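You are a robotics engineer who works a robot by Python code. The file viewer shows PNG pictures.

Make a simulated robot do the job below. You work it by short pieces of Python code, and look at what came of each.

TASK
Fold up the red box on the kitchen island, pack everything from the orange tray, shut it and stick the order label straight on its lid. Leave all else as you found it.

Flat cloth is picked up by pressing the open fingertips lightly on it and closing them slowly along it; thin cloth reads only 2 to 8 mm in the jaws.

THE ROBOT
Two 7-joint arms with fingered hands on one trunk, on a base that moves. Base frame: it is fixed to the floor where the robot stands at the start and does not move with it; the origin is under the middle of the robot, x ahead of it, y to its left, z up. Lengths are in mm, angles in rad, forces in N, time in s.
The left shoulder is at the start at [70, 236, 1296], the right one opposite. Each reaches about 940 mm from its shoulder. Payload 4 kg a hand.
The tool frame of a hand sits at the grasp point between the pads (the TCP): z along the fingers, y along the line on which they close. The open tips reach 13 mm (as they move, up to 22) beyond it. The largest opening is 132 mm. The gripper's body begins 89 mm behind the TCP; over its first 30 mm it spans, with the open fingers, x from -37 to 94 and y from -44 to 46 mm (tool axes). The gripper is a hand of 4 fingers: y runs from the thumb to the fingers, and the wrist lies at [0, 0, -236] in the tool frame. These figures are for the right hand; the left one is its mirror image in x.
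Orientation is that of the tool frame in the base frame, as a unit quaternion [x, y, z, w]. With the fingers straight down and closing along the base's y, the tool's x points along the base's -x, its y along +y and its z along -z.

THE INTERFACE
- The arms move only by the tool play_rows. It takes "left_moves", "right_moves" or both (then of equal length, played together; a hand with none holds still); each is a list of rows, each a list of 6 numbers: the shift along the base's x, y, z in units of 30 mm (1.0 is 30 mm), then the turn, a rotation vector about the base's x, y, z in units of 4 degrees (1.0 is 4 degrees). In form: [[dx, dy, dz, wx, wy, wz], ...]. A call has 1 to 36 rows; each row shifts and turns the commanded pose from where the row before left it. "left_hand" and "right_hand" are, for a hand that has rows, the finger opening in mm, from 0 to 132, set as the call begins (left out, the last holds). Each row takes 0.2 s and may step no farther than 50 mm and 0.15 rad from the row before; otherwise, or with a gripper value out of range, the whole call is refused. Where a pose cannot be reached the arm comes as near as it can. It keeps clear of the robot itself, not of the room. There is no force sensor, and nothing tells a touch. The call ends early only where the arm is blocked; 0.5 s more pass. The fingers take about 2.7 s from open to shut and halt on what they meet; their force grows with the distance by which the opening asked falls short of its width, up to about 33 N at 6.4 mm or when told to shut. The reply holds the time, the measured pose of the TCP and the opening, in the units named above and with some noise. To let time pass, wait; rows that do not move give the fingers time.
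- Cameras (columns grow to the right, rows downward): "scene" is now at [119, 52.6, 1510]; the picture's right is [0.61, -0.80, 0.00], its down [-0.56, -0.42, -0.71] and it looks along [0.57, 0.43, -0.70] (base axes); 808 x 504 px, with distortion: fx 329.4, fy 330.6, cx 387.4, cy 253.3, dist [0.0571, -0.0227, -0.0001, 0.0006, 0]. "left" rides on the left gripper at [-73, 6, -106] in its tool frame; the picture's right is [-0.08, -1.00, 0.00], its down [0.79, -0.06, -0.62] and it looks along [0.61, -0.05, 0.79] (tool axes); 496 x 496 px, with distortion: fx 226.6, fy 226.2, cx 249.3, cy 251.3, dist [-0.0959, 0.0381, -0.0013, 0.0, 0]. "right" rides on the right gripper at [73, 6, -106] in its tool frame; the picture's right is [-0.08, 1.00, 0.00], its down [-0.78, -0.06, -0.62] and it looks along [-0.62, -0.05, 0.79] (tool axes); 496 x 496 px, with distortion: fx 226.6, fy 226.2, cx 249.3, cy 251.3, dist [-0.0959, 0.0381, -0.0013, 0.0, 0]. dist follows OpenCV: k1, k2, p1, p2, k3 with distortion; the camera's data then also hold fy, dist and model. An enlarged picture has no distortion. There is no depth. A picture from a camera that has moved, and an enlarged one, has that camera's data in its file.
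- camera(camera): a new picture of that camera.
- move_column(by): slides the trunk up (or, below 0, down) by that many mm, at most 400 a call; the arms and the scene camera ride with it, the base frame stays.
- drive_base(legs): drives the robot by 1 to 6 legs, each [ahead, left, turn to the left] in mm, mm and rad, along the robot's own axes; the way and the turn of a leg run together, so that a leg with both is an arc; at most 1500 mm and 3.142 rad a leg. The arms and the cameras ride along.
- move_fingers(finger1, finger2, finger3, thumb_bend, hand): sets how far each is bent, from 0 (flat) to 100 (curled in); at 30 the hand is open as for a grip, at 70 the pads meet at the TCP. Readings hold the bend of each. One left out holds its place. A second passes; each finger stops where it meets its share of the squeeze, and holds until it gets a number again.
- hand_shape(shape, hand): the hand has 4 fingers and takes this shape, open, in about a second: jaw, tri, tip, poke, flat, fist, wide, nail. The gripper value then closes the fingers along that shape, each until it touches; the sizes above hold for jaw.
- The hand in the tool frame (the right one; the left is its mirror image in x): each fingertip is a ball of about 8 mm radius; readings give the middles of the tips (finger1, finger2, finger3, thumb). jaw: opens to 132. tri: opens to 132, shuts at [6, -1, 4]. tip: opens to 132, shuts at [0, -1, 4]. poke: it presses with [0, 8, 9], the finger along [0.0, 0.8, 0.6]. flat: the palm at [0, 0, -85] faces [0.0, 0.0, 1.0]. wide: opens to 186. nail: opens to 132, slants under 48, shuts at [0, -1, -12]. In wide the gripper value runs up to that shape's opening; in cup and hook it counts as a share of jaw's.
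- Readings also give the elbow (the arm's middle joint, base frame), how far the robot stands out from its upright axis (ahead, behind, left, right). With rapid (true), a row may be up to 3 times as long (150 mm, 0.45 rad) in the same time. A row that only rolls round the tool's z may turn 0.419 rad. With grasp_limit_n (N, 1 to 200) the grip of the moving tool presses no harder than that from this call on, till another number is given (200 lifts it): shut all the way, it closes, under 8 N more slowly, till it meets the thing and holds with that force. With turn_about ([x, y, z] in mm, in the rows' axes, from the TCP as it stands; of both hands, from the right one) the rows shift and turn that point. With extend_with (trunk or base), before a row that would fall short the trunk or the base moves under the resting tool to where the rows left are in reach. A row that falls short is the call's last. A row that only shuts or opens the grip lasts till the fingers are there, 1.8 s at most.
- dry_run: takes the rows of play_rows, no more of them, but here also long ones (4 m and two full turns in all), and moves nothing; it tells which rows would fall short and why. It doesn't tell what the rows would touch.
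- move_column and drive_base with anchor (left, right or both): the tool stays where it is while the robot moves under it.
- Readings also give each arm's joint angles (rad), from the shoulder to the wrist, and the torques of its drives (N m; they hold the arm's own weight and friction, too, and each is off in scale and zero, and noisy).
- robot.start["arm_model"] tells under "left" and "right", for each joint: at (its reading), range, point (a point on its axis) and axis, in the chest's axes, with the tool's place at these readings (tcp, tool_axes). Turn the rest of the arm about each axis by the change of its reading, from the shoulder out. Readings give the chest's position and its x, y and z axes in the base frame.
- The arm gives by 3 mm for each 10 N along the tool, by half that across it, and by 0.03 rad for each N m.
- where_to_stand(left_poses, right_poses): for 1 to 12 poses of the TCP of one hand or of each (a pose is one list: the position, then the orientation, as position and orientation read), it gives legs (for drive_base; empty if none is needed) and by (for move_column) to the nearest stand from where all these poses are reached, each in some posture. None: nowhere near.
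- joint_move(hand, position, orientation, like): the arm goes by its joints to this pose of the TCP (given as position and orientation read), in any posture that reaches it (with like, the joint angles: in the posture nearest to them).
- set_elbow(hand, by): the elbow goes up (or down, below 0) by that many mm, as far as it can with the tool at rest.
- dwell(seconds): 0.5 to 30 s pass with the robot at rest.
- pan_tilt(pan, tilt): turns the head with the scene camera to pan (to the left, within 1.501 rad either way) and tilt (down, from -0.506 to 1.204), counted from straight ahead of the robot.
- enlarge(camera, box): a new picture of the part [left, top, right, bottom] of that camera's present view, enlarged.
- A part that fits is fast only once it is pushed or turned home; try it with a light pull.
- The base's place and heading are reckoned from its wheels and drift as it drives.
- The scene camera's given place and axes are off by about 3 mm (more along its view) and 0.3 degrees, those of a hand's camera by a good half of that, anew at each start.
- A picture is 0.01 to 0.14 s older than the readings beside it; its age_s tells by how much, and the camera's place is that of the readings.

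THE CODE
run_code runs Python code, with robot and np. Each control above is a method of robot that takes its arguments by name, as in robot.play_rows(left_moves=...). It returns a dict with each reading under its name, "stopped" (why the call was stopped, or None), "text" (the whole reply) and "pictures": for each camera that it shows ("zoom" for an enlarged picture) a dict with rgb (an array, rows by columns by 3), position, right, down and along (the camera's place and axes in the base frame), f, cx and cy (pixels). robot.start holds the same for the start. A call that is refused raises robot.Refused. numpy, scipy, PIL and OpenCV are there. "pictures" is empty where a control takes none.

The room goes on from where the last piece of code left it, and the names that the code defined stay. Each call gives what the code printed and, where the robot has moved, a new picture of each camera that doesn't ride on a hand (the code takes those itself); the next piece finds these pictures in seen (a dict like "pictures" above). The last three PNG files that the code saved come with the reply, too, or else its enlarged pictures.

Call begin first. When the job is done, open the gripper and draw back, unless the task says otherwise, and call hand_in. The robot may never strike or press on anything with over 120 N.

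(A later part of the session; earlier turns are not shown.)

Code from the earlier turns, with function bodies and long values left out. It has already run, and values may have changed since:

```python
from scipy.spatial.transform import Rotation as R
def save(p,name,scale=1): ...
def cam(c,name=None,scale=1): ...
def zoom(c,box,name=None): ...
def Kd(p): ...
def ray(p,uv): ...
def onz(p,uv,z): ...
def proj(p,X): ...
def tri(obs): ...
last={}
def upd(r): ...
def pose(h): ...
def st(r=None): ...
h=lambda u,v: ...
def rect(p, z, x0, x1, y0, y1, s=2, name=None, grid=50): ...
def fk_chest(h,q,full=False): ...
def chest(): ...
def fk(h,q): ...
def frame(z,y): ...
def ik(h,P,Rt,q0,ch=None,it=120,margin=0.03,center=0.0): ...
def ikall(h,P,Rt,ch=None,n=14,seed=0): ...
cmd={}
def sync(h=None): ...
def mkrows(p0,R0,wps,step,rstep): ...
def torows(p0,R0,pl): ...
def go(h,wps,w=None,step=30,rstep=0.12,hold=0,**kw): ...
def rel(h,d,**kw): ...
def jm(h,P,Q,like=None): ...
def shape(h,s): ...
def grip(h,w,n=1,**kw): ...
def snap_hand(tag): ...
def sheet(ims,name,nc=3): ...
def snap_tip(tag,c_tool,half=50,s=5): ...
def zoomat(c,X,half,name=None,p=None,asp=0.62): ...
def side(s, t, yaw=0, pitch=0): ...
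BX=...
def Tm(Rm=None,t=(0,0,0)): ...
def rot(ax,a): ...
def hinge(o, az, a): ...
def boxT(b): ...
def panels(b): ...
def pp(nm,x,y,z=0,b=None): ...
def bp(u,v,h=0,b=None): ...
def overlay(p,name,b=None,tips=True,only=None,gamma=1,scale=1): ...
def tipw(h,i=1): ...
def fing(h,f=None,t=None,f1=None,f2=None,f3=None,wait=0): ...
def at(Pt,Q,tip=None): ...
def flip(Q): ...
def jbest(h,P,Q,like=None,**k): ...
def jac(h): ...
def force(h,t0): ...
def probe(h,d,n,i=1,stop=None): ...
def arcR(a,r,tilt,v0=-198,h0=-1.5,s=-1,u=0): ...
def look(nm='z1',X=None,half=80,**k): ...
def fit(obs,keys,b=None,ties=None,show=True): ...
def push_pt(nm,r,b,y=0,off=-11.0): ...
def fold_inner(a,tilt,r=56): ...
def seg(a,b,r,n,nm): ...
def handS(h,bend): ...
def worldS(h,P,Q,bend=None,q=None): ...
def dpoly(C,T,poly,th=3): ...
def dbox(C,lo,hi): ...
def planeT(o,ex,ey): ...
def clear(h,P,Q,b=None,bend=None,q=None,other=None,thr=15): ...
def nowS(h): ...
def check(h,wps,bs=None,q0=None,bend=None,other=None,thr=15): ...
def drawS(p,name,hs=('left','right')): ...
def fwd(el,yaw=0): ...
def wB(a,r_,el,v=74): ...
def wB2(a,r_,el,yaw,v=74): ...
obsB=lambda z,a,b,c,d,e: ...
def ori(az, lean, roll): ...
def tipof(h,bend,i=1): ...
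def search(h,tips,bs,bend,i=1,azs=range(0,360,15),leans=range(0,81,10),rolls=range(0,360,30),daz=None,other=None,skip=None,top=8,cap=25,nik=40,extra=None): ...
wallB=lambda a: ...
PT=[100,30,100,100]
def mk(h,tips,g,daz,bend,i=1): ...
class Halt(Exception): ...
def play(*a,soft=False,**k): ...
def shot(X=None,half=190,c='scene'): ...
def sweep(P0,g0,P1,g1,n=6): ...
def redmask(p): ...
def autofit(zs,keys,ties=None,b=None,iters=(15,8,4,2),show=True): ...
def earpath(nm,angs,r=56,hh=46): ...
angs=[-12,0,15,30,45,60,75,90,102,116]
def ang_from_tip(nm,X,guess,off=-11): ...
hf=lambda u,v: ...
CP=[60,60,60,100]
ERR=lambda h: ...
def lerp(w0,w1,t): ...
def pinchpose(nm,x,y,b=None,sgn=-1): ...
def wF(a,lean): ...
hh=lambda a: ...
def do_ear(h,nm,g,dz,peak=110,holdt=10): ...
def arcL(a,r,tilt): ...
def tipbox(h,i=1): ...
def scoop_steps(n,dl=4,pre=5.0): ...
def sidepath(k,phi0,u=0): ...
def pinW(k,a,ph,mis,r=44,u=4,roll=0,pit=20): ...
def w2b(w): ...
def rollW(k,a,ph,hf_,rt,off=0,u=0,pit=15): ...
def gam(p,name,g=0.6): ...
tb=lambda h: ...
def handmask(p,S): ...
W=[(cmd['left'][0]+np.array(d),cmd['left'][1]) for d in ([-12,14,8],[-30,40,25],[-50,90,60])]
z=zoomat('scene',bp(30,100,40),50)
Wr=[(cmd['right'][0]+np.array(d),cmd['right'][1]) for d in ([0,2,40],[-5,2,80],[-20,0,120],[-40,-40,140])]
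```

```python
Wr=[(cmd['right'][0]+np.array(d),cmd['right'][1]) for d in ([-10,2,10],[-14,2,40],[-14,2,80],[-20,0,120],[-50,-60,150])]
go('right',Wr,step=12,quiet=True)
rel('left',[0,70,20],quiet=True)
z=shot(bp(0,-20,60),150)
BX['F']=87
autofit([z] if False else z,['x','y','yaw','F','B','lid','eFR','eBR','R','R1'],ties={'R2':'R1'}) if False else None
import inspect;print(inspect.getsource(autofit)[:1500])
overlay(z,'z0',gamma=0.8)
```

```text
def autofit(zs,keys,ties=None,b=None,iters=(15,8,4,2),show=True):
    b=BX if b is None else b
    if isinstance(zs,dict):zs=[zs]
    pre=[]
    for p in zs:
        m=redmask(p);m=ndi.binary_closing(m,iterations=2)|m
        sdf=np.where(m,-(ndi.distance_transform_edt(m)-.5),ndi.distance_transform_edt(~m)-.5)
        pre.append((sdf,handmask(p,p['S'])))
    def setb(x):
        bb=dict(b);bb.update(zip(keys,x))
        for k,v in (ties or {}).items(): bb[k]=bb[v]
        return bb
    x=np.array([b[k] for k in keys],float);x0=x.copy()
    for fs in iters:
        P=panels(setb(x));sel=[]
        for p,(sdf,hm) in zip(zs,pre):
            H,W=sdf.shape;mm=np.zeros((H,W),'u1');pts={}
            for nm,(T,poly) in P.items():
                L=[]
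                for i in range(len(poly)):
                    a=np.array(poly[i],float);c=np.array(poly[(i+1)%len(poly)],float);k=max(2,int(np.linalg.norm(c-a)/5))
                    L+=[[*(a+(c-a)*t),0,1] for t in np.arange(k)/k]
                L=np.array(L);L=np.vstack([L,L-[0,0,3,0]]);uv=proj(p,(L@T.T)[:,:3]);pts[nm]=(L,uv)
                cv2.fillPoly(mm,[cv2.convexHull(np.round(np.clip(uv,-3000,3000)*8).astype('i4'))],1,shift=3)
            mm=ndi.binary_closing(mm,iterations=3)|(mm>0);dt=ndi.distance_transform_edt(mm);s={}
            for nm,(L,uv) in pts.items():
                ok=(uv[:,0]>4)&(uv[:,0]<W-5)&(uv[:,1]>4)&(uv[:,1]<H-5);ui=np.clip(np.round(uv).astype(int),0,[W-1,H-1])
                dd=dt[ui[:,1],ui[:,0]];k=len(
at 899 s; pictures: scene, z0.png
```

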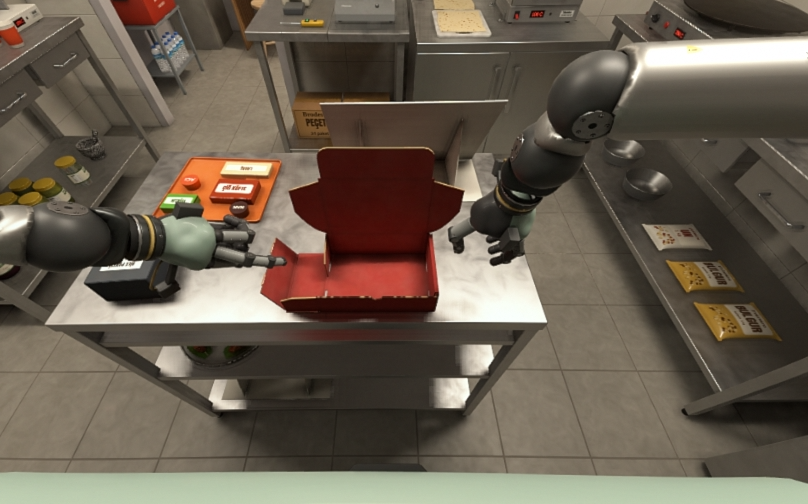

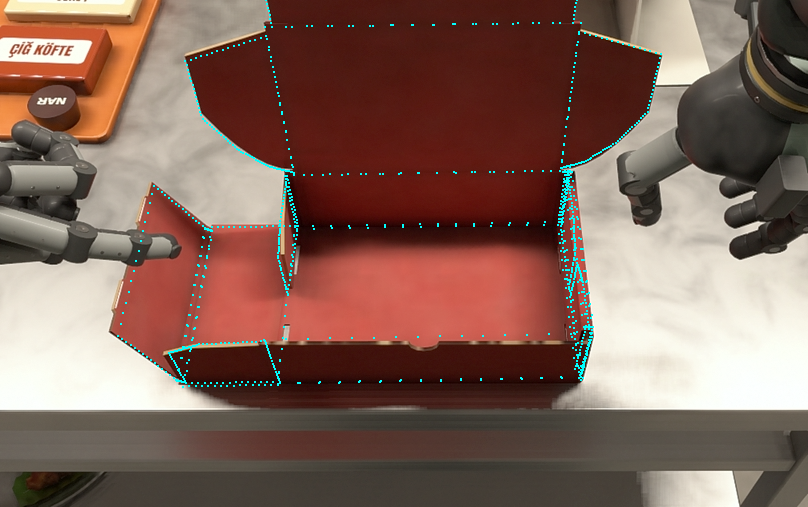

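```python
autofit(z,['x','y','yaw','F','B','lid','R1'],ties={'R2':'R1'})
overlay(z,'z0',gamma=0.8)
print(angs,[hh(a) for a in angs])
tips,bs=earpath('eFR',angs,58,hh)
print([ (np.linalg.inv(boxT(BX))@np.r_[t,1])[:3].round() for t in tips])
Ph=at(bp(0,0,0),ori(275,22,180),tipof('right',CP))
oh=ikall('right',*Ph);print([(round(o[0],2),o[1].round(2)) for o in oh[:3]])
```

```text
{'x': 625.3, 'y': -167.9, 'yaw': -179.7, 'F': 83.7, 'B': 91.8, 'lid': -4.3, 'R1': 30.8} n 212 med 0.59 inl 0.9
[-12, 0, 15, 30, 45, 60, 75, 90, 102, 116] [np.float64(24.0), np.float64(24.0), np.float64(27.0), np.float64(30.0), np.float64(33.0), np.float64(36.0), np.float64(37.607142857142854), np.float64(39.214285714285715), np.float64(40.5), np.float64(42.0)]
[array([ 103., -174.,   20.]), array([  91., -178.,   21.]), array([  76., -178.,   26.]), array([  62., -175.,   31.]), array([  49., -167.,   35.]), array([  38., -157.,   39.]), array([  30., -144.,   42.]), array([  26., -129.,   44.]), array([  25., -117.,   45.]), array([  28., -103.,   46.])]
[(np.float64(0.51), array([ 1.42,  0.37, -1.8 ,  1.41, -0.96,  0.13,  0.95])), (np.float64(0.43), array([ 1.61,  0.31, -2.14,  1.46, -0.68,  0.27,  1.14])), (np.float64(0.39), array([ 1.33,  0.38, -1.64,  1.38, -1.08,  0.05,  0.87]))]
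at 899 s; pictures: z0.png
```

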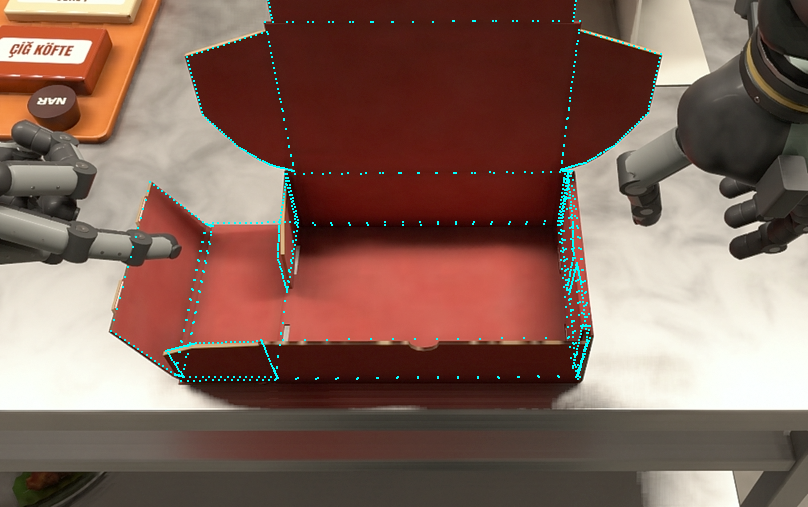

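```python
Ph=at(bp(5,0,0),ori(272,22,180),tipof('right',CP));qh=ikall('right',*Ph)[0][1]
Sh=worldS('right',*Ph,bend=CP,q=qh)
print(clear('right',*Ph,None,CP,qh,None,15))
dz=[0,0,-7,-15,-24,-33,-42,-50,-57,-62]
o=search('left',tips,bs,PT,azs=range(120,200,10),leans=range(30,81,6),rolls=range(0,360,30),daz=dz,other=Sh)
dz2=[0,0,-5,-10,-15,-20,-25,-30,-35,-40]
o2=search('left',tips,bs,PT,azs=range(100,200,10),leans=range(20,81,6),rolls=range(0,360,30),daz=dz2,other=Sh)
```

```text
base/f1tip:-8 table/f1tip:-5 L2/palm:7 L1/palm:7 F/cam:12 L/palm:13
((160, 78, 0), np.float64(16.7), np.float64(0.22), array([ 0.92,  1.3 , -1.71,  2.01,  0.31,  0.22, -2.1 ]))
((160, 72, 0), np.float64(15.5), np.float64(0.17), array([ 0.96,  1.31, -1.66,  2.06,  0.15,  0.12, -2.08]))
((150, 78, 0), np.float64(13.2), np.float64(0.25), array([ 0.97,  1.28, -1.69,  1.91,  0.18,  0.44, -2.1 ]))
((140, 66, 60), np.float64(16.0), np.float64(0.11), array([ 0.41,  1.25, -0.93,  2.  , -0.4 ,  0.36,  2.89]))
((150, 78, 30), np.float64(17.2), np.float64(0.03), array([ 0.95,  1.3 , -1.75,  1.99,  0.23,  0.38, -2.68]))
((170, 72, 0), np.float64(13.7), np.float64(0.16), array([ 0.91,  1.3 , -1.68,  2.14,  0.29, -0.1 , -2.09]))
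((170, 78, 0), np.float64(14.5), np.float64(0.11), array([ 0.86,  1.3 , -1.73,  2.1 ,  0.45, -0.  , -2.14]))
((160, 66, 0), np.float64(13.9), np.float64(0.13), array([ 0.29,  1.2 , -0.73,  2.08, -0.31,  0.02, -2.15]))
((150, 80, 0), np.float64(14.2), np.float64(0.27), array([ 0.89,  1.3 , -1.73,  2.03,  0.41,  0.19, -2.12]))
((140, 74, 0), np.float64(12.6), np.float64(0.28), array([ 0.98,  1.3 , -1.66,  1.97,  0.11,  0.31, -2.1 ]))
((140, 80, 0), np.float64(11.1), np.float64(0.33), array([ 0.94,  1.28, -1.71,  1.92,  0.27,  0.4 , -2.1 ]))
((150, 74, 0), np.float64(13.5), np.float64(0.22), array([ 0.93,  1.31, -1.68,  2.07,  0.24,  0.09, -2.09]))
((130, 74, 0), np.float64(9.3), np.float64(0.35), array([ 0.53,  1.2 , -0.98,  1.85, -0.31,  0.51, -2.27]))
((130, 74, 30), np.float64(13.0), np.float64(0.18), array([ 1.02,  1.29, -1.71,  1.95,  0.04,  0.47, -2.7 ]))
((160, 80, 0), np.float64(11.4), np.float64(0.24), array([ 0.83,  1.28, -1.75,  2.11,  0.55, -0.03, -2.17]))
((140, 68, 30), np.float64(12.9), np.float64(0.17), array([ 0.99,  1.31, -1.67,  2.1 ,  0.02,  0.15, -2.65]))
at 899 s; pictures: none, as the robot has not moved
```

```python
gE=(155,78,0);WE=mk('left',tips,gE,dz,PT)
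qs=check('left',WE,bs,q0=o[0][3],bend=PT,other=Sh)
pre=(WE[0][0]+[-25,25,130],WE[0][1])
print('approach');pl=mkrows(*cmd['left'],[pre],40,0.3)
check('left',pl+[(WE[0][0]+[-20,10,50],WE[0][1]),WE[0]],bend=PT)
print(cmd['left'][0],cmd['right'][0])
```

```text
0 [531.   2. 957.] ik0/0.00 [ 0.6   1.24 -1.83  2.28  0.96 -0.25 -2.46] m0.23 | eFR/f2tip:12
1 [543.   5. 958.] ik0/0.00 [ 0.62  1.25 -1.82  2.26  0.93 -0.26 -2.42] m0.25 | eFR/f2tip:-0
2 [557.   4. 963.] ik0/0.00 [ 0.72  1.31 -1.8   2.21  0.73 -0.15 -2.29] m0.30 | eFR/f2tip:0
3 [571.  -0. 967.] ik0/0.00 [ 0.81  1.34 -1.77  2.15  0.55 -0.01 -2.19] m0.37 | eFR/f2tip:-0
4 [583.  -9. 972.] ik0/0.00 [ 0.89  1.33 -1.74  2.06  0.39  0.16 -2.13] m0.45 | eFR/f2tip:-0
5 [592. -20. 976.] ik0/0.00 [ 0.96  1.29 -1.72  1.96  0.25  0.33 -2.1 ] m0.55 | eFR/f2tip:0
6 [599. -34. 978.] ik0/0.00 [ 1.03  1.23 -1.7   1.86  0.13  0.49 -2.1 ] m0.65 | eFR/f2tip:0
7 [602. -49. 981.] ik0/0.00 [ 1.09  1.16 -1.7   1.77  0.03  0.63 -2.12] m0.75 | eFR/f2tip:0
8 [601. -62. 982.] ik0/0.00 [ 1.14  1.09 -1.72  1.69 -0.05  0.75 -2.15] m0.82 | eFR/f2tip:-0
9 [598. -76. 983.] ik0/0.00 [ 1.17  1.04 -1.74  1.64 -0.1   0.82 -2.18] m0.83 | eFR/f2tip:-0
approach
0 [ 558.   41. 1070.] ik0/0.00 [ 1.24  1.59 -1.38  2.44 -0.55 -0.21 -0.28] m0.07 | 
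1 [ 548.   38. 1073.] ik11/0.02 [ 2.36  1.68 -2.54  2.48 -0.53 -0.32 -0.59] m0.03 | 
2 [ 537.   35. 1077.] ik27/0.06 [ 2.24  1.73 -2.54  2.48 -0.34 -0.35 -0.99] m0.03 | 
3 [ 527.   32. 1080.] ik38/0.08 [ 2.01  1.75 -2.54  2.48  0.   -0.33 -1.45] m0.03 | 
4 [ 516.   29. 1083.] ik36/0.08 [-1.06  2.35 -0.36  2.48  1.44 -0.34 -1.84] m0.03 | 
5 [ 506.   27. 1087.] ik33/0.08 [-1.12  2.19 -0.31  2.48  1.44 -0.21 -2.2 ] m0.03 | 
6 [ 511.   12. 1007.] ik0/0.00 [-0.68  1.13 -0.31  2.46  0.45 -0.23 -2.56] m0.05 | 
7 [531.   2. 957.] ik0/0.00 [-0.52  0.97 -0.42  2.3   0.36 -0.17 -2.6 ] m0.21 | eFR/f2tip:12
[ 568.396   43.491 1066.514] [ 574.321 -347.461 1037.718]
at 899 s; pictures: none, as the robot has not moved
```

```python
A=sweep(cmd['left'][0],(135,50,270),(610,0,1050),(140,76,360),5)+sweep((610,0,1050),(140,76,360),(535,-5,1025),(150,80,360),3)+[(WE[0][0]+[-3,0,30],WE[0][1]),WE[0]]
qs=check('left',A,bend=PT)
```

```text
0 [ 577.   35. 1063.] ik0/0.00 [ 1.21  1.56 -1.41  2.33 -0.45 -0.08 -0.43] m0.18 | 
1 [ 585.   26. 1060.] ik0/0.00 [ 1.15  1.55 -1.47  2.33 -0.27 -0.11 -0.82] m0.19 | 
2 [ 593.   17. 1057.] ik0/0.00 [ 1.09  1.53 -1.52  2.31 -0.09 -0.12 -1.21] m0.20 | 
3 [ 602.    9. 1053.] ik0/0.00 [ 1.04  1.49 -1.57  2.28  0.08 -0.13 -1.61] m0.23 | 
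4 [ 610.    0. 1050.] ik0/0.00 [ 0.98  1.43 -1.62  2.25  0.25 -0.12 -2.  ] m0.27 | 
5 [ 585.   -2. 1042.] ik0/0.00 [ 0.9   1.44 -1.67  2.32  0.41 -0.18 -2.1 ] m0.20 | 
6 [ 560.   -3. 1033.] ik0/0.00 [ 0.81  1.43 -1.73  2.38  0.59 -0.22 -2.23] m0.14 | 
7 [ 535.   -5. 1025.] ik0/0.00 [ 0.72  1.39 -1.79  2.42  0.78 -0.24 -2.39] m0.09 | 
8 [528.   2. 987.] ik0/0.00 [ 0.63  1.3  -1.84  2.37  0.94 -0.28 -2.48] m0.14 | eFR/f2tip:12
9 [531.   2. 957.] ik0/0.00 [ 0.61  1.24 -1.85  2.28  0.97 -0.25 -2.46] m0.23 | eFR/f2tip:12
at 899 s; pictures: none, as the robot has not moved
```

```python
go('left',A[:8],step=25,quiet=True);print(np.round(last['left_joint angles'],2))
grip('right',132,n=8,grasp_limit_n=200,quiet=True)
fing('right',f=60,t=100)
Pup=(Ph[0]+[-10,-90,190],Ph[1])
print(cmd['right'][0],Pup[0])
check('right',[Pup,(Ph[0]+[0,0,130],Ph[1]),(Ph[0]+[0,0,60],Ph[1]),Ph],q0=qh,bend=CP,other=nowS('left'))
```

```text
[ 0.69  1.39 -1.77  2.42  0.78 -0.24 -2.4 ]
right bend [57.0, 57.0, 57.0, 79.0] [[23.5, 28.8, 6.8], [-0.2, 28.3, 7.6], [-23.5, 27.9, 6.8], [0.2, 14.2, -9.1]]
[ 574.321 -347.461 1037.718] [ 611.121 -282.679 1048.757]
0 [ 611. -283. 1049.] ik0/0.00 [ 1.74  0.67 -1.68  1.74 -1.2   0.32  1.1 ] m0.27 | 
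1 [ 621. -193.  989.] ik0/0.00 [ 1.63  0.44 -1.72  1.6  -1.1   0.21  1.17] m0.37 | 
2 [ 621. -193.  919.] ik0/0.00 [ 1.52  0.42 -1.78  1.54 -1.    0.14  1.1 ] m0.47 | 
3 [ 621. -193.  859.] ik0/0.00 [ 1.43  0.39 -1.83  1.45 -0.92  0.1   1.03] m0.55 | base/f1tip:-8 table/f1tip:-5 L2/palm:7 L1/palm:7 F/cam:12 L/palm:13
at 909 s; pictures: scene
```

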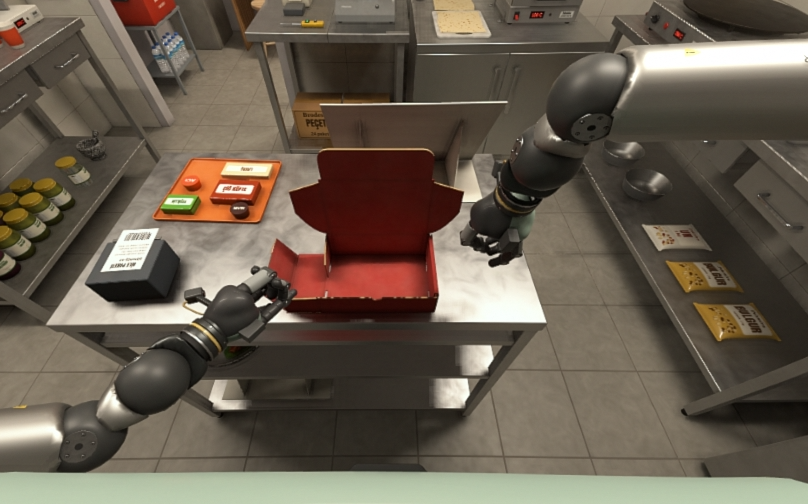

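```python
upd(robot.dwell(seconds=1));print(last['right_bend'])
Ph=at(bp(0,-15,0),ori(272,22,180),tipof('right',CP))
Q0=cmd['right'][1];P1=np.array([560,-345,1055.])
Qa=Ph[1]*R.from_euler('z',-160,degrees=True)
Qb=Ph[1]*R.from_euler('z',160,degrees=True)
print((Q0.inv()*Qa).magnitude(),(Q0.inv()*Qb).magnitude())
sg=-1 if (Q0.inv()*Qa).magnitude()<(Q0.inv()*Qb).magnitude() else 1
A=[(P1,Ph[1]*R.from_euler('z',sg*a,degrees=True)) for a in (160,120,80,40,0)]+[(Ph[0]+[-10,-60,180],Ph[1]),(Ph[0]+[0,0,120],Ph[1]),(Ph[0]+[0,0,40],Ph[1]),Ph]
qs=check('right',A,bend=CP,other=nowS('left'))
Sh=worldS('right',*Ph,bend=CP,q=qs[-1])
_=check('left',WE[6:],bs[6:],bend=PT,other=Sh,thr=30)
```

```text
[60.0, 60.0, 60.0, 100.0]
0.5085407851509754 0.48662880162728256
0 [ 560. -345. 1055.] ik0/0.00 [ 2.    0.87 -1.99  1.99 -1.03  0.39 -2.34] m0.44 | 
1 [ 560. -345. 1055.] ik0/0.00 [ 2.2   0.79 -2.28  2.01 -0.81  0.45 -2.97] m0.03 | 
2 [ 560. -345. 1055.] ik76/0.31 [ 2.51  0.36 -2.54  2.2  -0.44  0.32 -2.97] m0.03 | 
3 [ 560. -345. 1055.] ik137/0.61 [ 2.81 -0.31 -2.54  2.48 -0.15 -0.15 -2.97] m0.03 | 
4 [ 560. -345. 1055.] ik134/1.12 [ 2.94 -0.37 -2.54  2.48 -0.09 -0.2  -2.97] m0.03 | 
5 [ 616. -238. 1039.] ik172/1.03 [ 2.94 -0.37 -2.54  2.18  0.05  0.19 -2.97] m0.03 | 
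6 [ 626. -178.  979.] ik166/0.76 [ 1.88 -0.37 -2.54  2.48 -1.44 -1.3  -2.97] m0.03 | 
7 [ 626. -178.  899.] ik174/0.74 [ 1.77 -0.37 -2.54  2.41 -1.44 -1.26 -2.97] m0.03 | lid/plate:13
8 [ 626. -178.  859.] ik180/0.74 [ 1.71 -0.37 -2.54  2.35 -1.44 -1.23 -2.97] m0.03 | base/f1tip:-8 table/f1tip:-5 lid/plate:12 F/cam:14
0 [599. -34. 978.] ik0/0.00 [ 0.97  1.22 -1.64  1.85  0.11  0.5  -2.11] m0.67 | eFR/f2tip:0 R2/f2p:29
1 [602. -49. 981.] ik0/0.00 [ 1.03  1.15 -1.64  1.75  0.    0.64 -2.14] m0.76 | eFR/f2tip:0 eBR/f2tip:22
2 [601. -62. 982.] ik0/0.00 [ 1.09  1.09 -1.66  1.67 -0.09  0.75 -2.18] m0.83 | eFR/f2tip:-0 eBR/f2tip:21
3 [598. -76. 983.] ik0/0.00 [ 1.13  1.03 -1.68  1.63 -0.14  0.82 -2.21] m0.80 | eFR/f2tip:-0 eFR/f2m:18 eBR/f2m:24 dR/cam:28
at 910 s; pictures: scene
```

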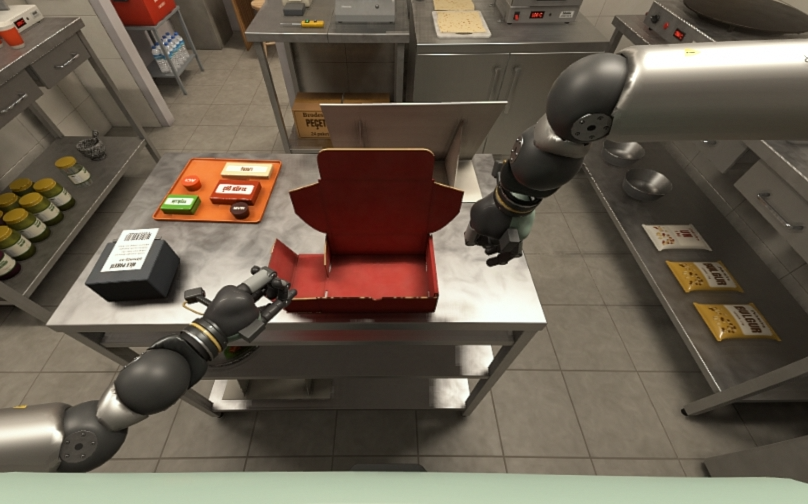

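```python
A=[(P1,Ph[1]*R.from_euler('z',-a,degrees=True)) for a in (160,120,80,40,0)]+[(Ph[0]+[-10,-60,180],Ph[1]),(Ph[0]+[0,0,120],Ph[1]),(Ph[0]+[0,0,40],Ph[1]),Ph]
qs=check('right',A,bend=CP,other=nowS('left'))
Sh=worldS('right',*Ph,bend=CP,q=qs[-1])
_=check('left',WE[6:],bs[6:],bend=PT,other=Sh,thr=30)
```

```text
0 [ 560. -345. 1055.] ik0/0.00 [ 1.96  0.88 -1.93  1.98 -1.07  0.38 -1.66] m0.40 | 
1 [ 560. -345. 1055.] ik0/0.00 [ 1.91  0.89 -1.87  1.98 -1.11  0.37 -0.97] m0.36 | 
2 [ 560. -345. 1055.] ik0/0.00 [ 1.87  0.9  -1.81  1.97 -1.15  0.35 -0.28] m0.32 | 
3 [ 560. -345. 1055.] ik0/0.00 [ 1.82  0.9  -1.75  1.97 -1.18  0.34  0.41] m0.28 | 
4 [ 560. -345. 1055.] ik0/0.00 [ 1.78  0.9  -1.7   1.97 -1.22  0.33  1.1 ] m0.25 | 
5 [ 616. -238. 1039.] ik0/0.00 [ 1.73  0.56 -1.71  1.69 -1.15  0.3   1.16] m0.31 | 
6 [ 626. -178.  979.] ik0/0.00 [ 1.63  0.39 -1.75  1.55 -1.06  0.21  1.17] m0.40 | 
7 [ 626. -178.  899.] ik0/0.00 [ 1.5   0.36 -1.82  1.47 -0.96  0.14  1.09] m0.51 | lid/plate:13
8 [ 626. -178.  859.] ik0/0.00 [ 1.44  0.34 -1.85  1.41 -0.9   0.12  1.05] m0.56 | base/f1tip:-8 table/f1tip:-5 lid/plate:12 F/cam:14
0 [599. -34. 978.] ik0/0.00 [ 0.97  1.22 -1.64  1.85  0.11  0.5  -2.11] m0.67 | eFR/f2tip:0 R2/f2p:29
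1 [602. -49. 981.] ik0/0.00 [ 1.03  1.15 -1.64  1.75  0.    0.64 -2.14] m0.76 | eFR/f2tip:0 eBR/f2tip:22
2 [601. -62. 982.] ik0/0.00 [ 1.09  1.09 -1.66  1.67 -0.09  0.75 -2.18] m0.83 | eFR/f2tip:-0 eBR/f2tip:21
3 [598. -76. 983.] ik0/0.00 [ 1.13  1.03 -1.68  1.63 -0.14  0.82 -2.21] m0.80 | eFR/f2tip:-0 eFR/f2m:18 eBR/f2m:24 dR/cam:28
at 910 s; pictures: none, as the robot has not moved
```

```python
go('right',A[:7],step=25,rstep=0.14,quiet=True)
sync('right')
go('right',A[7],step=15,quiet=True)
t0r=np.array(last['right_joint torques'])
go('right',(Ph[0]+[0,0,-1],Ph[1]),step=8,quiet=True)
print(tb('right'),force('right',t0r).round(1))
sync('left')
go('left',[(WE[0][0]+[-3,0,30],WE[0][1]),WE[0]],step=12,quiet=True)
print(tb('left')[1])
z=shot(bp(20,-80,40),110);overlay(z,'z0',gamma=0.8)
```

```text
[array([ 23.4, -14.4,   8.5]), array([  0.5, -15.4,   8.3]), array([-23.1, -15.9,   8.9]), array([ 0.6, -1. , 47.7])] [-2.8 -2.  15.9]
[ 100.2 -174.1   28. ]
at 923 s; pictures: scene, z0.png
```

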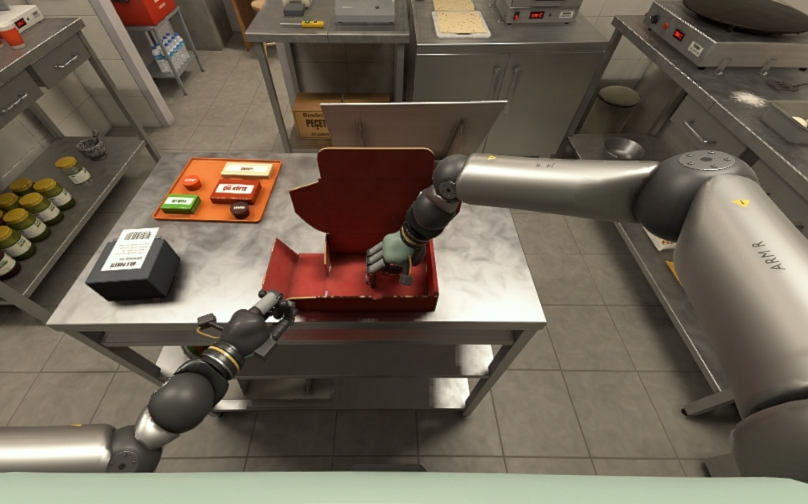

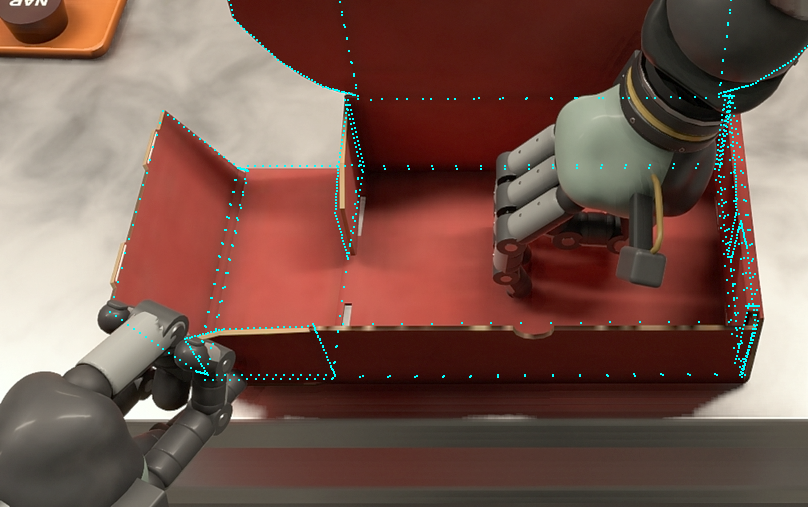

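```python
print(tb('left'),last['left_bend'],pose('left')[0]-cmd['left'][0],np.degrees((pose('left')[1]*cmd['left'][1].inv()).as_rotvec()).round(1))
print(last['left_fingertips'],tipof('left',PT))
print(clear('left',*pose('left'),None,last['left_bend'],np.array(last['left_joint angles']),None,30))
z=zoomat('scene',bp(100,-174,40),45);gam(z,'z0',0.7)
p=cam('left');gam(p,'z1',0.7)
```

```text
[array([ 118.2, -207.3,  124.7]), array([ 100.2, -174.1,   28. ]), array([ 137.5, -166. ,  124.8]), array([ 132.7, -190.1,   77.3])] [100.0, 34.0, 100.0, 100.0] [0.099 0.874 0.667] [ 0.2 -0.1  0.1]
[[-22.5, -21.9, -43.6], [0.3, 66.3, 6.2], [23.1, -22.2, -43.5], [-0.5, 25.5, -39.4]] [ 0. 74.  5.]
eFR/f2tip:10 table/f2tip:22 R/f2tip:27
at 923 s; pictures: z0.png, z1.png
```

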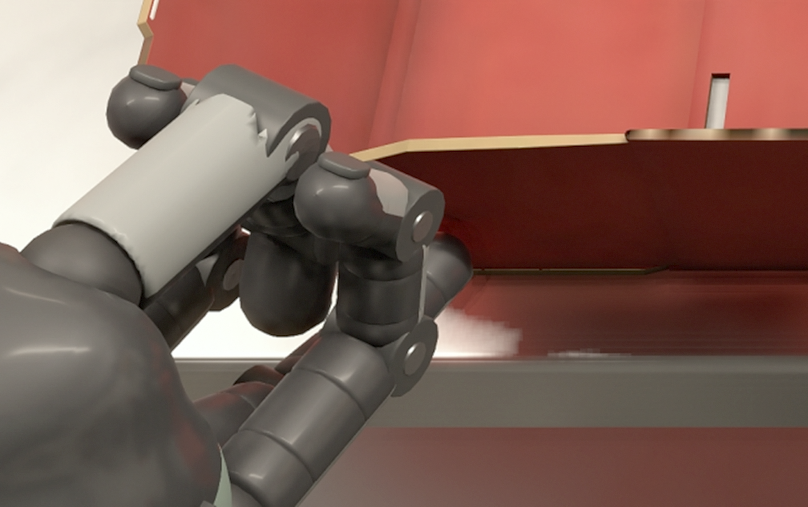

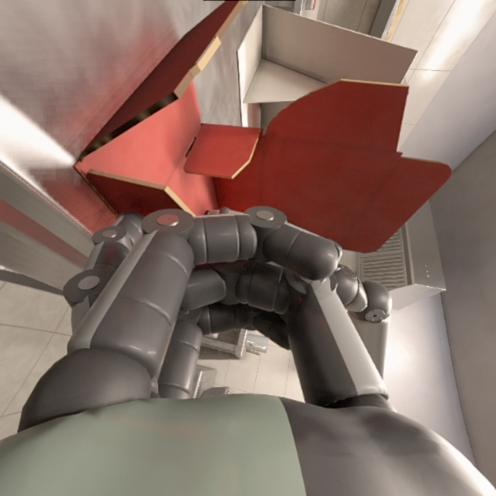

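```python
fing('left',f2=30)
print(tb('left')[1])
do_ear('left','eFR',gE,dz,peak=110,holdt=12)
z=shot(bp(20,-80,40),110);overlay(z,'z1',gamma=0.8)
```

```text
left bend [100.0, 30.0, 100.0, 100.0] [[-22.5, -21.9, -43.6], [-0.1, 73.7, 4.4], [23.1, -22.2, -43.5], [-0.5, 25.5, -39.4]]
[ 102.9 -175.5   20.7]
60.182683606527064
103.43752987332287
109.83074128037886
at 948 s; pictures: scene, z0.png, z1.png
```

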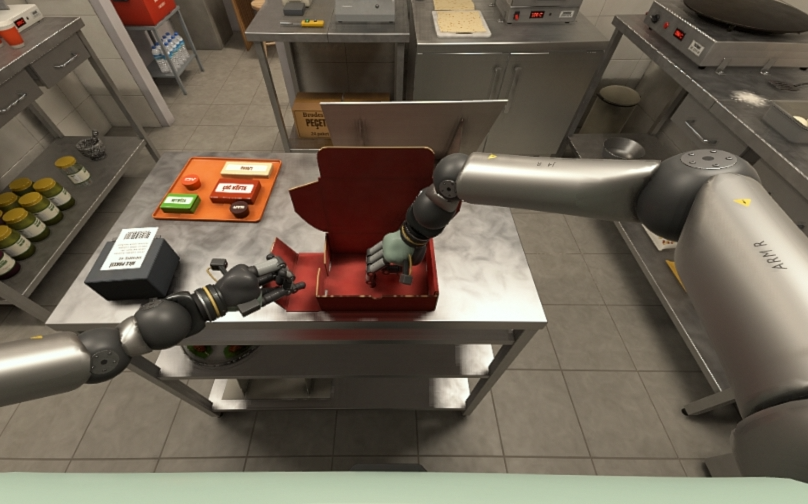

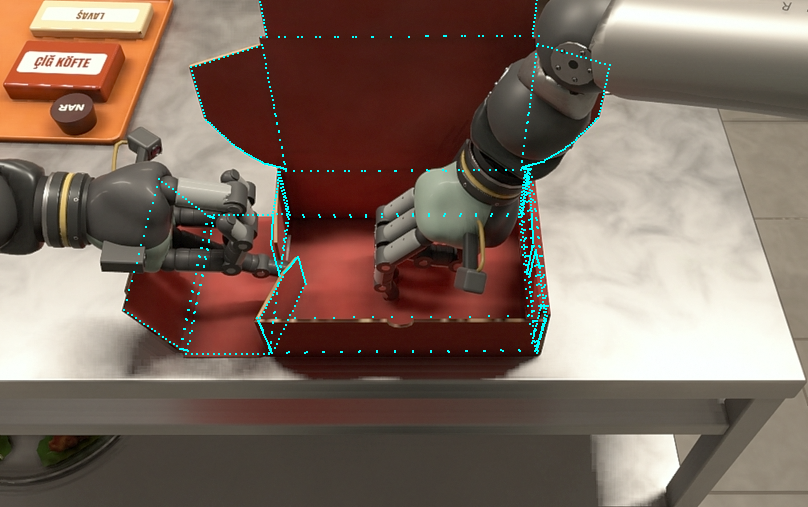

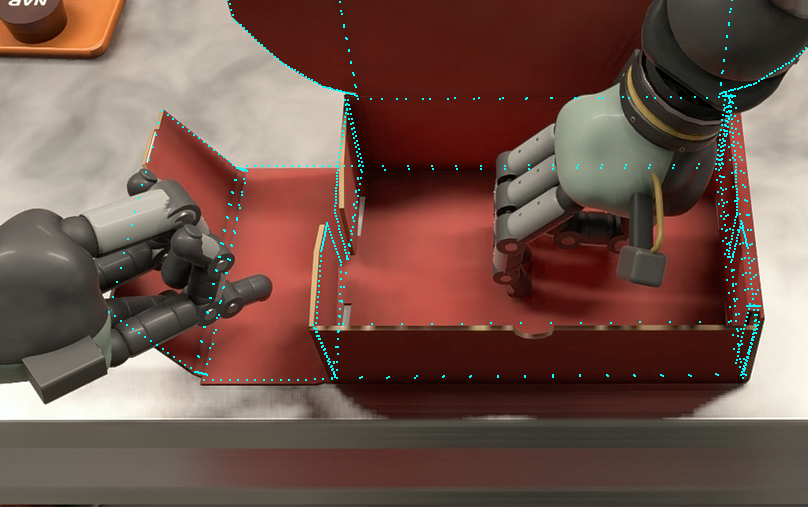

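```python
BX['eFR']=84;BX['eBR']=86
sync('left')
rel('left',[0,0,75],step=15,quiet=True)
ph0=BX['R1']+BX['R2']
S=[(0,ph0,0),(8,ph0-14,-4),(20,46,0),(35,40,5),(50,38,10),(65,38,15),(80,38,18),(91,40,20)]
PW=[pinW('R',*s) for s in S];W=[p[0] for p in PW];bs=[p[1] for p in PW]
o=ikall('left',*W[3]);print([(round(a[0],2),a[1].round(2)) for a in o[:4]])
JB=[66,66,66,66]
qs=check('left',W,bs,q0=o[0][1],bend=JB,other=nowS('right'))
print(last['left_joint angles'])
```

```text
[(np.float64(0.47), array([ 1.39,  1.1 , -1.54,  2.  , -0.99, -0.18, -2.26])), (np.float64(0.34), array([ 1.14,  1.07, -1.22,  1.98, -1.12, -0.23, -2.3 ])), (np.float64(0.18), array([ 0.88,  1.  , -0.86,  1.96, -1.29, -0.31, -2.36])), (np.float64(0.07), array([ 2.08,  0.91, -2.49,  2.03, -0.52, -0.06, -2.07]))]
0 [618.  57. 908.] ik0/0.00 [ 1.23  1.19 -1.57  1.89 -0.73 -0.05 -2.45] m0.56 | R2/f3tip:5
1 [618.  60. 916.] ik0/0.00 [ 1.23  1.21 -1.56  1.89 -0.72 -0.   -2.45] m0.55 | R2/f1tip:5
2 [618.  48. 936.] ik0/0.00 [ 1.31  1.16 -1.54  1.95 -0.87 -0.12 -2.36] m0.56 | R2/f1tip:5
3 [619.  31. 957.] ik0/0.00 [ 1.38  1.1  -1.53  2.   -1.   -0.18 -2.26] m0.47 | R2/f3tip:4
4 [619.   6. 974.] ik0/0.00 [ 1.46  0.95 -1.53  2.02 -1.2  -0.28 -2.09] m0.27 | R2/f3tip:4
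5 [619. -24. 983.] ik0/0.00 [ 1.54  0.72 -1.57  1.98 -1.42 -0.35 -1.89] m0.05 | R2/f3tip:3
6 [619. -56. 985.] ik0/0.00 [ 1.79  0.41 -1.89  1.9  -1.42 -0.25 -1.68] m0.05 | R2/f3tip:2
7 [619. -81. 980.] ik0/0.00 [ 1.88  0.12 -2.07  1.77 -1.43 -0.13 -1.59] m0.04 | R2/f3tip:2
[1.002, 1.461, -1.669, 2.224, 0.25, 0.094, -2.04]
at 950 s; pictures: scene
```

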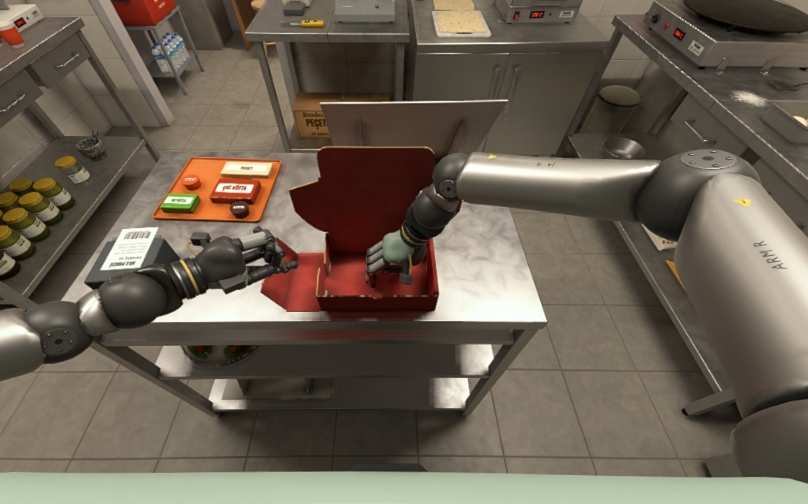

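```python
SR=[(69,40,55,42,14),(69,40,55,42,0),(80,46,55,44),(90,52,55,46),(90,70,54,50),(90,90,50,52),(90,110,44,52),(90,130,36,50),(90,150,31,47),(90,165,29,45),(90,180,28,44)]
pits=np.linspace(2,10,len(SR))
RW=[rollW('R',*s[:4],off=(s[4] if len(s)>4 else 0),u=0,pit=p_) for s,p_ in zip(SR,pits)]
print([round(r_[1]) for r_ in RW])
o=ikall('left',*RW[5][0]);print([(round(a[0],2),a[1].round(2)) for a in o[:4]])
qs2=check('left',[r_[0] for r_ in RW],[r_[2] for r_ in RW],q0=o[0][1],bend=[45]*4,other=nowS('right'))
print([r_[0][1].apply([0,0,1]).round(2) for r_ in RW])
```

```text
[64, 55, 57, 58, 61, 60, 55, 46, 32, 21, 10]
[(np.float64(0.53), array([ 1.41,  0.85, -1.62,  1.75, -0.93,  0.12, -2.22])), (np.float64(0.36), array([ 1.21,  0.83, -1.33,  1.72, -1.1 ,  0.04, -2.3 ])), (np.float64(0.2), array([ 1.03,  0.78, -1.05,  1.69, -1.26, -0.06, -2.36])), (np.float64(0.11), array([ 1.94,  0.66, -2.45,  1.8 , -0.34,  0.28, -1.93]))]
0 [624.  -4. 945.] ik0/0.00 [ 0.92  0.94 -1.44  1.24 -0.3   1.18 -2.41] m0.59 | 
1 [624. -17. 945.] ik0/0.00 [ 0.9   0.94 -1.42  1.29 -0.3   1.12 -2.4 ] m0.60 | R/f3tip:5 R2/thtip:5 eFR/f3tip:14
2 [624. -36. 950.] ik0/0.00 [ 1.09  1.01 -1.53  1.5  -0.44  0.81 -2.39] m0.61 | R/f3tip:5 R2/thtip:5 eFR/f3tip:7 eBR/f2tip:10
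3 [624. -55. 950.] ik0/0.00 [ 1.24  1.   -1.59  1.64 -0.61  0.52 -2.35] m0.65 | R2/thtip:5 R/f3tip:5 eFR/f3tip:7 eBR/f2tip:8
4 [624. -63. 945.] ik0/0.00 [ 1.35  0.94 -1.62  1.72 -0.76  0.31 -2.29] m0.70 | dR/cam:3 R2/thtip:6 R/f3tip:7 eFR/f3tip:8 eBR/f2tip:10
5 [624. -68. 935.] ik0/0.00 [ 1.43  0.85 -1.66  1.75 -0.91  0.13 -2.21] m0.56 | dR/cam:-6 R2/thtip:7 R/f3tip:8 eFR/f3tip:10 eBR/f2tip:11
6 [624. -69. 923.] ik0/0.00 [ 1.48  0.75 -1.7   1.75 -1.02  0.   -2.14] m0.45 | dR/cam:-4 R2/thtip:10 R/f3tip:12 eFR/f3tip:13 eBR/f2tip:14
7 [624. -66. 910.] ik0/0.00 [ 1.49  0.7  -1.73  1.74 -1.07 -0.07 -2.1 ] m0.40 | dR/cam:-3
8 [624. -60. 902.] ik0/0.00 [ 1.5   0.66 -1.76  1.74 -1.11 -0.12 -2.07] m0.36 | dR/cam:-1 lid/cam:15
9 [624. -55. 898.] ik0/0.00 [ 1.51  0.64 -1.77  1.74 -1.14 -0.16 -2.05] m0.33 | dR/cam:1 table/f3tip:14 lid/cam:15
10 [624. -50. 895.] ik0/0.00 [ 1.52  0.61 -1.79  1.74 -1.17 -0.2  -2.03] m0.30 | dR/cam:3 table/f3tip:14
[array([ 0.04, -1.  , -0.07]), array([ 0.05, -1.  , -0.08]), array([ 0.07, -0.94, -0.34]), array([ 0.08, -0.82, -0.56]), array([ 0.09, -0.68, -0.73]), array([ 0.11, -0.51, -0.85]), array([ 0.12, -0.36, -0.93]), array([ 0.13, -0.27, -0.95]), array([ 0.15, -0.19, -0.97]), array([ 0.16, -0.14, -0.98]), array([ 0.17, -0.1 , -0.98])]
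at 950 s; pictures: none, as the robot has not moved
```

```python
grip('left',132,n=10,quiet=True);print(last['left_shape'],last['left_bend'])
grip('left',40,n=8,grasp_limit_n=20,quiet=True);print(last['left_shape'],last['left_bend'])
pre=(W[0][0]-W[0][1].apply([0,0,75]),W[0][1])
pl=mkrows(*cmd['left'],[(pre[0]+[0,0,30],pre[1]),pre,W[0]],35,0.2)
_=check('left',pl,bend=last['left_bend'],other=nowS('right'))
```

```text
jaw [30.0, 29.0, 30.0, 30.0]
jaw [58.0, 58.0, 58.0, 58.0]
0 [ 586.   11. 1038.] ik0/0.00 [ 1.1   1.49 -1.62  2.19 -0.01  0.13 -2.07] m0.33 | 
1 [ 587.   31. 1029.] ik0/0.00 [ 1.18  1.5  -1.56  2.16 -0.26  0.15 -2.13] m0.36 | 
2 [ 589.   51. 1019.] ik0/0.00 [ 1.25  1.47 -1.52  2.12 -0.5   0.14 -2.2 ] m0.39 | 
3 [ 591.   70. 1009.] ik0/0.00 [ 1.32  1.42 -1.48  2.08 -0.73  0.12 -2.28] m0.43 | 
4 [ 593.   90. 1000.] ik0/0.00 [ 1.38  1.35 -1.47  2.04 -0.93  0.07 -2.37] m0.47 | 
5 [593.  90. 970.] ik0/0.00 [ 1.33  1.34 -1.51  2.01 -0.86  0.04 -2.41] m0.50 | 
6 [601.  79. 949.] ik0/0.00 [ 1.29  1.29 -1.53  1.98 -0.82  0.   -2.42] m0.53 | 
7 [610.  68. 928.] ik0/0.00 [ 1.26  1.24 -1.55  1.94 -0.77 -0.02 -2.43] m0.57 | 
8 [618.  57. 908.] ik0/0.00 [ 1.23  1.19 -1.57  1.89 -0.74 -0.05 -2.45] m0.56 |
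at 956 s; pictures: scene
```

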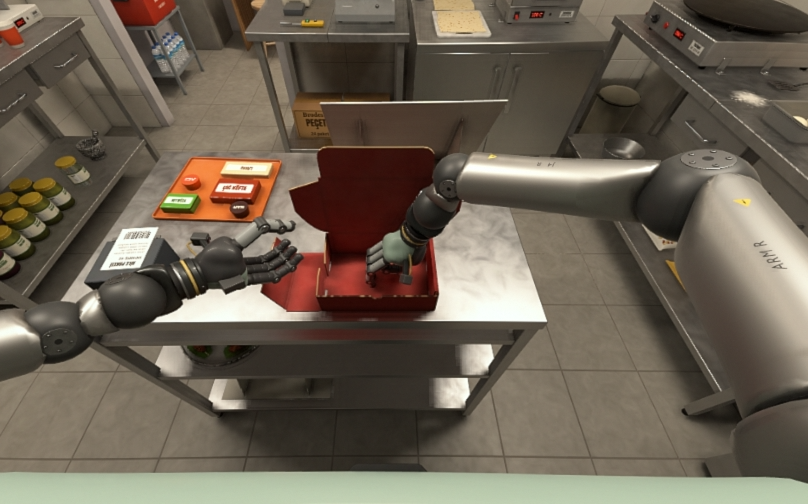

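```python
go('left',[(pre[0]+[0,0,30],pre[1]),pre],step=25,quiet=True)
sync('left')
go('left',W[0],step=12)
z=shot(bp(0,-170,40),100);overlay(z,'z0',gamma=0.8)
p=cam('left');gam(p,'z1',0.7)
```

```text
t=960.1 stopped=None
 left p=[618.8, 56.9, 911.0] y=[-0.01  0.88 -0.48] z=[ 0.34 -0.44 -0.83] w=40.9 jaw
 right p=[625.1, -177.0, 867.9] y=[-0.04  0.92  0.4 ] z=[-0.01  0.4  -0.92] w=32.5 fingers
   left err [0.4 0.3 3.2] [0.  0.1 0. ] q [ 1.19  1.19 -1.51  1.9  -0.75 -0.06 -2.45]
at 960 s; pictures: scene, z0.png, z1.png
```

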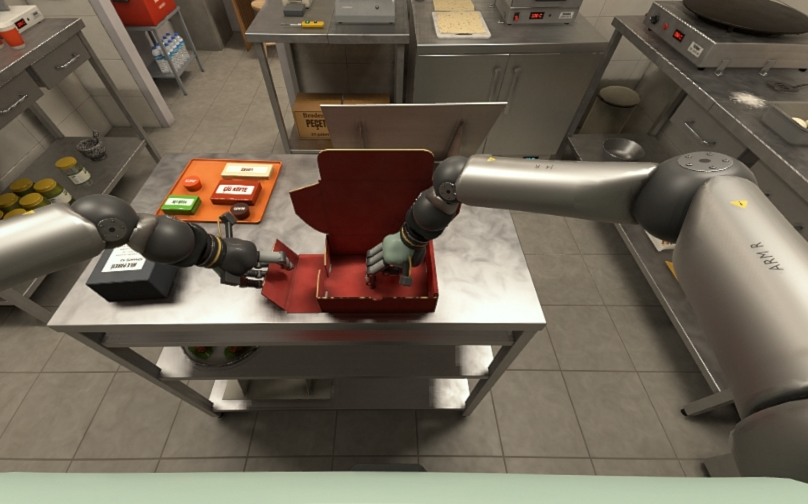

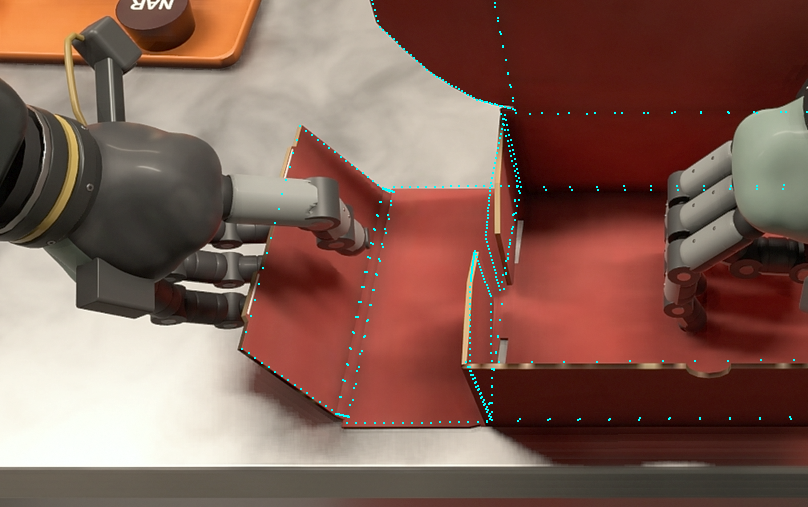

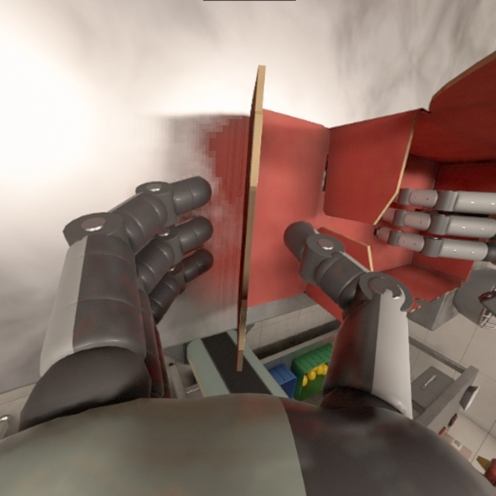

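```python
grip('left',0,n=6,grasp_limit_n=20)
t0l=np.array(last['left_joint torques'])
go('left',W[1:5],step=6,rstep=0.06,quiet=True);print(pose('left')[0]-cmd['left'][0])
b=bs[4];BXs=dict(BX);BX.update({k:b[k] for k in('R','R1','R2')})
z=shot(bp(0,-120,40),100);overlay(z,'z0',gamma=0.8)
go('left',W[5:7],step=6,rstep=0.06,soft=True);b=bs[6];BX.update({k:b[k] for k in('R','R1','R2')})
z=shot(bp(0,-120,40),100);overlay(z,'z1',gamma=0.8)
```

```text
t=963.4 stopped=None
 left p=[618.9, 57.3, 911.4] y=[-0.01  0.88 -0.47] z=[ 0.34 -0.44 -0.83] w=0.9 jaw
 right p=[625.1, -177.0, 867.8] y=[-0.04  0.92  0.39] z=[-0.01  0.39 -0.92] w=32.8 fingers
   left err [0.5 0.7 3.6] [0.1 0.1 0.1] q [ 1.19  1.19 -1.51  1.9  -0.75 -0.06 -2.45]
[-0.01  -0.844  2.009]
t=969.9 stopped=None
 left p=[619.2, -57.4, 986.6] y=[-0.    0.98  0.18] z=[ 0.34  0.17 -0.92] w=0.2 jaw
 right p=[625.6, -175.2, 867.0] y=[-0.04  0.92  0.4 ] z=[-0.01  0.4  -0.92] w=32.0 fingers
   left err [ 0.1 -0.9  1.4] [ 0.3  0.1 -0.1] q [ 1.83  0.39 -1.95  1.92 -1.38 -0.23 -1.65]
at 970 s; pictures: scene, z0.png, z1.png
```

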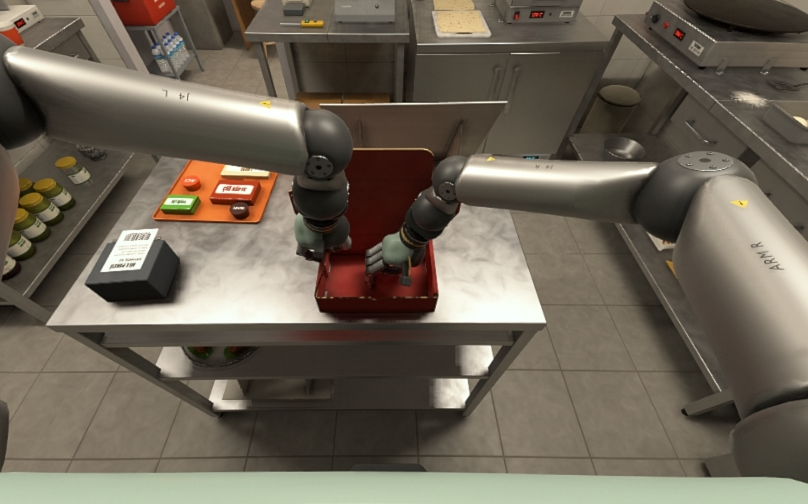

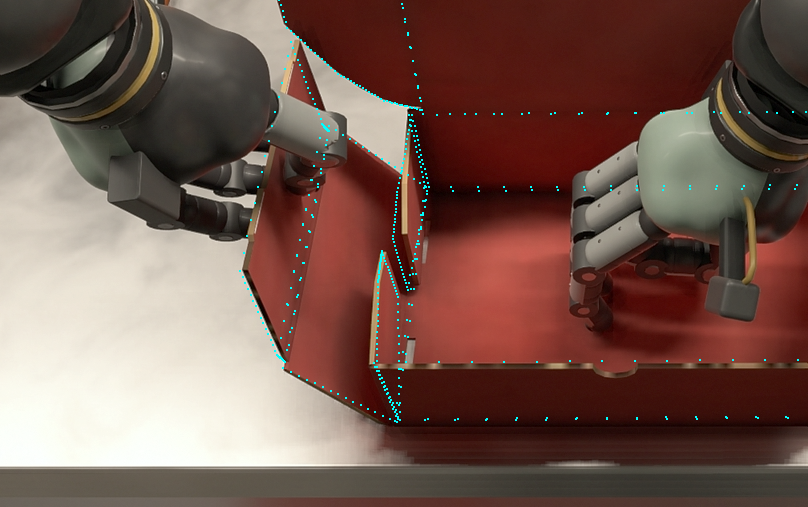

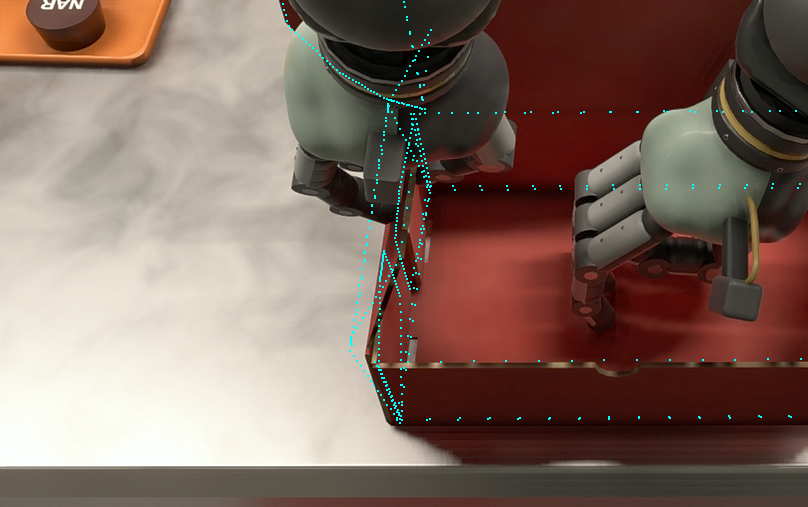

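```python
go('left',W[7],step=5,rstep=0.05,soft=True);b=bs[7];BX.update({k:b[k] for k in('R','R1','R2')})
upd(robot.dwell(seconds=13))
z=shot(bp(0,-100,40),80);overlay(z,'z0',gamma=0.8)
p=cam('left');gam(p,'z1',0.7)
print(clear('left',*pose('left'),None,last['left_bend'],np.array(last['left_joint angles']),nowS('right'),40))
```

```text
t=971.7 stopped=None
 left p=[618.3, -77.4, 980.5] y=[-0.    0.93  0.37] z=[ 0.34  0.35 -0.88] w=0.8 jaw
 right p=[625.6, -179.1, 867.2] y=[-0.04  0.92  0.39] z=[-0.01  0.39 -0.92] w=31.1 fingers
   left err [-0.9  3.7  0.4] [ 0.5  0.2 -0.2] q [ 1.93  0.08 -2.15  1.8  -1.35 -0.09 -1.55]
R2/thtip:-2 R2/thm:4 R1/f3tip:24 R/f3tip:31 tuck/cam:36 eFR/f3tip:36 lid/cam:38 other:palm/thp:39
at 985 s; pictures: scene, z0.png, z1.png
```

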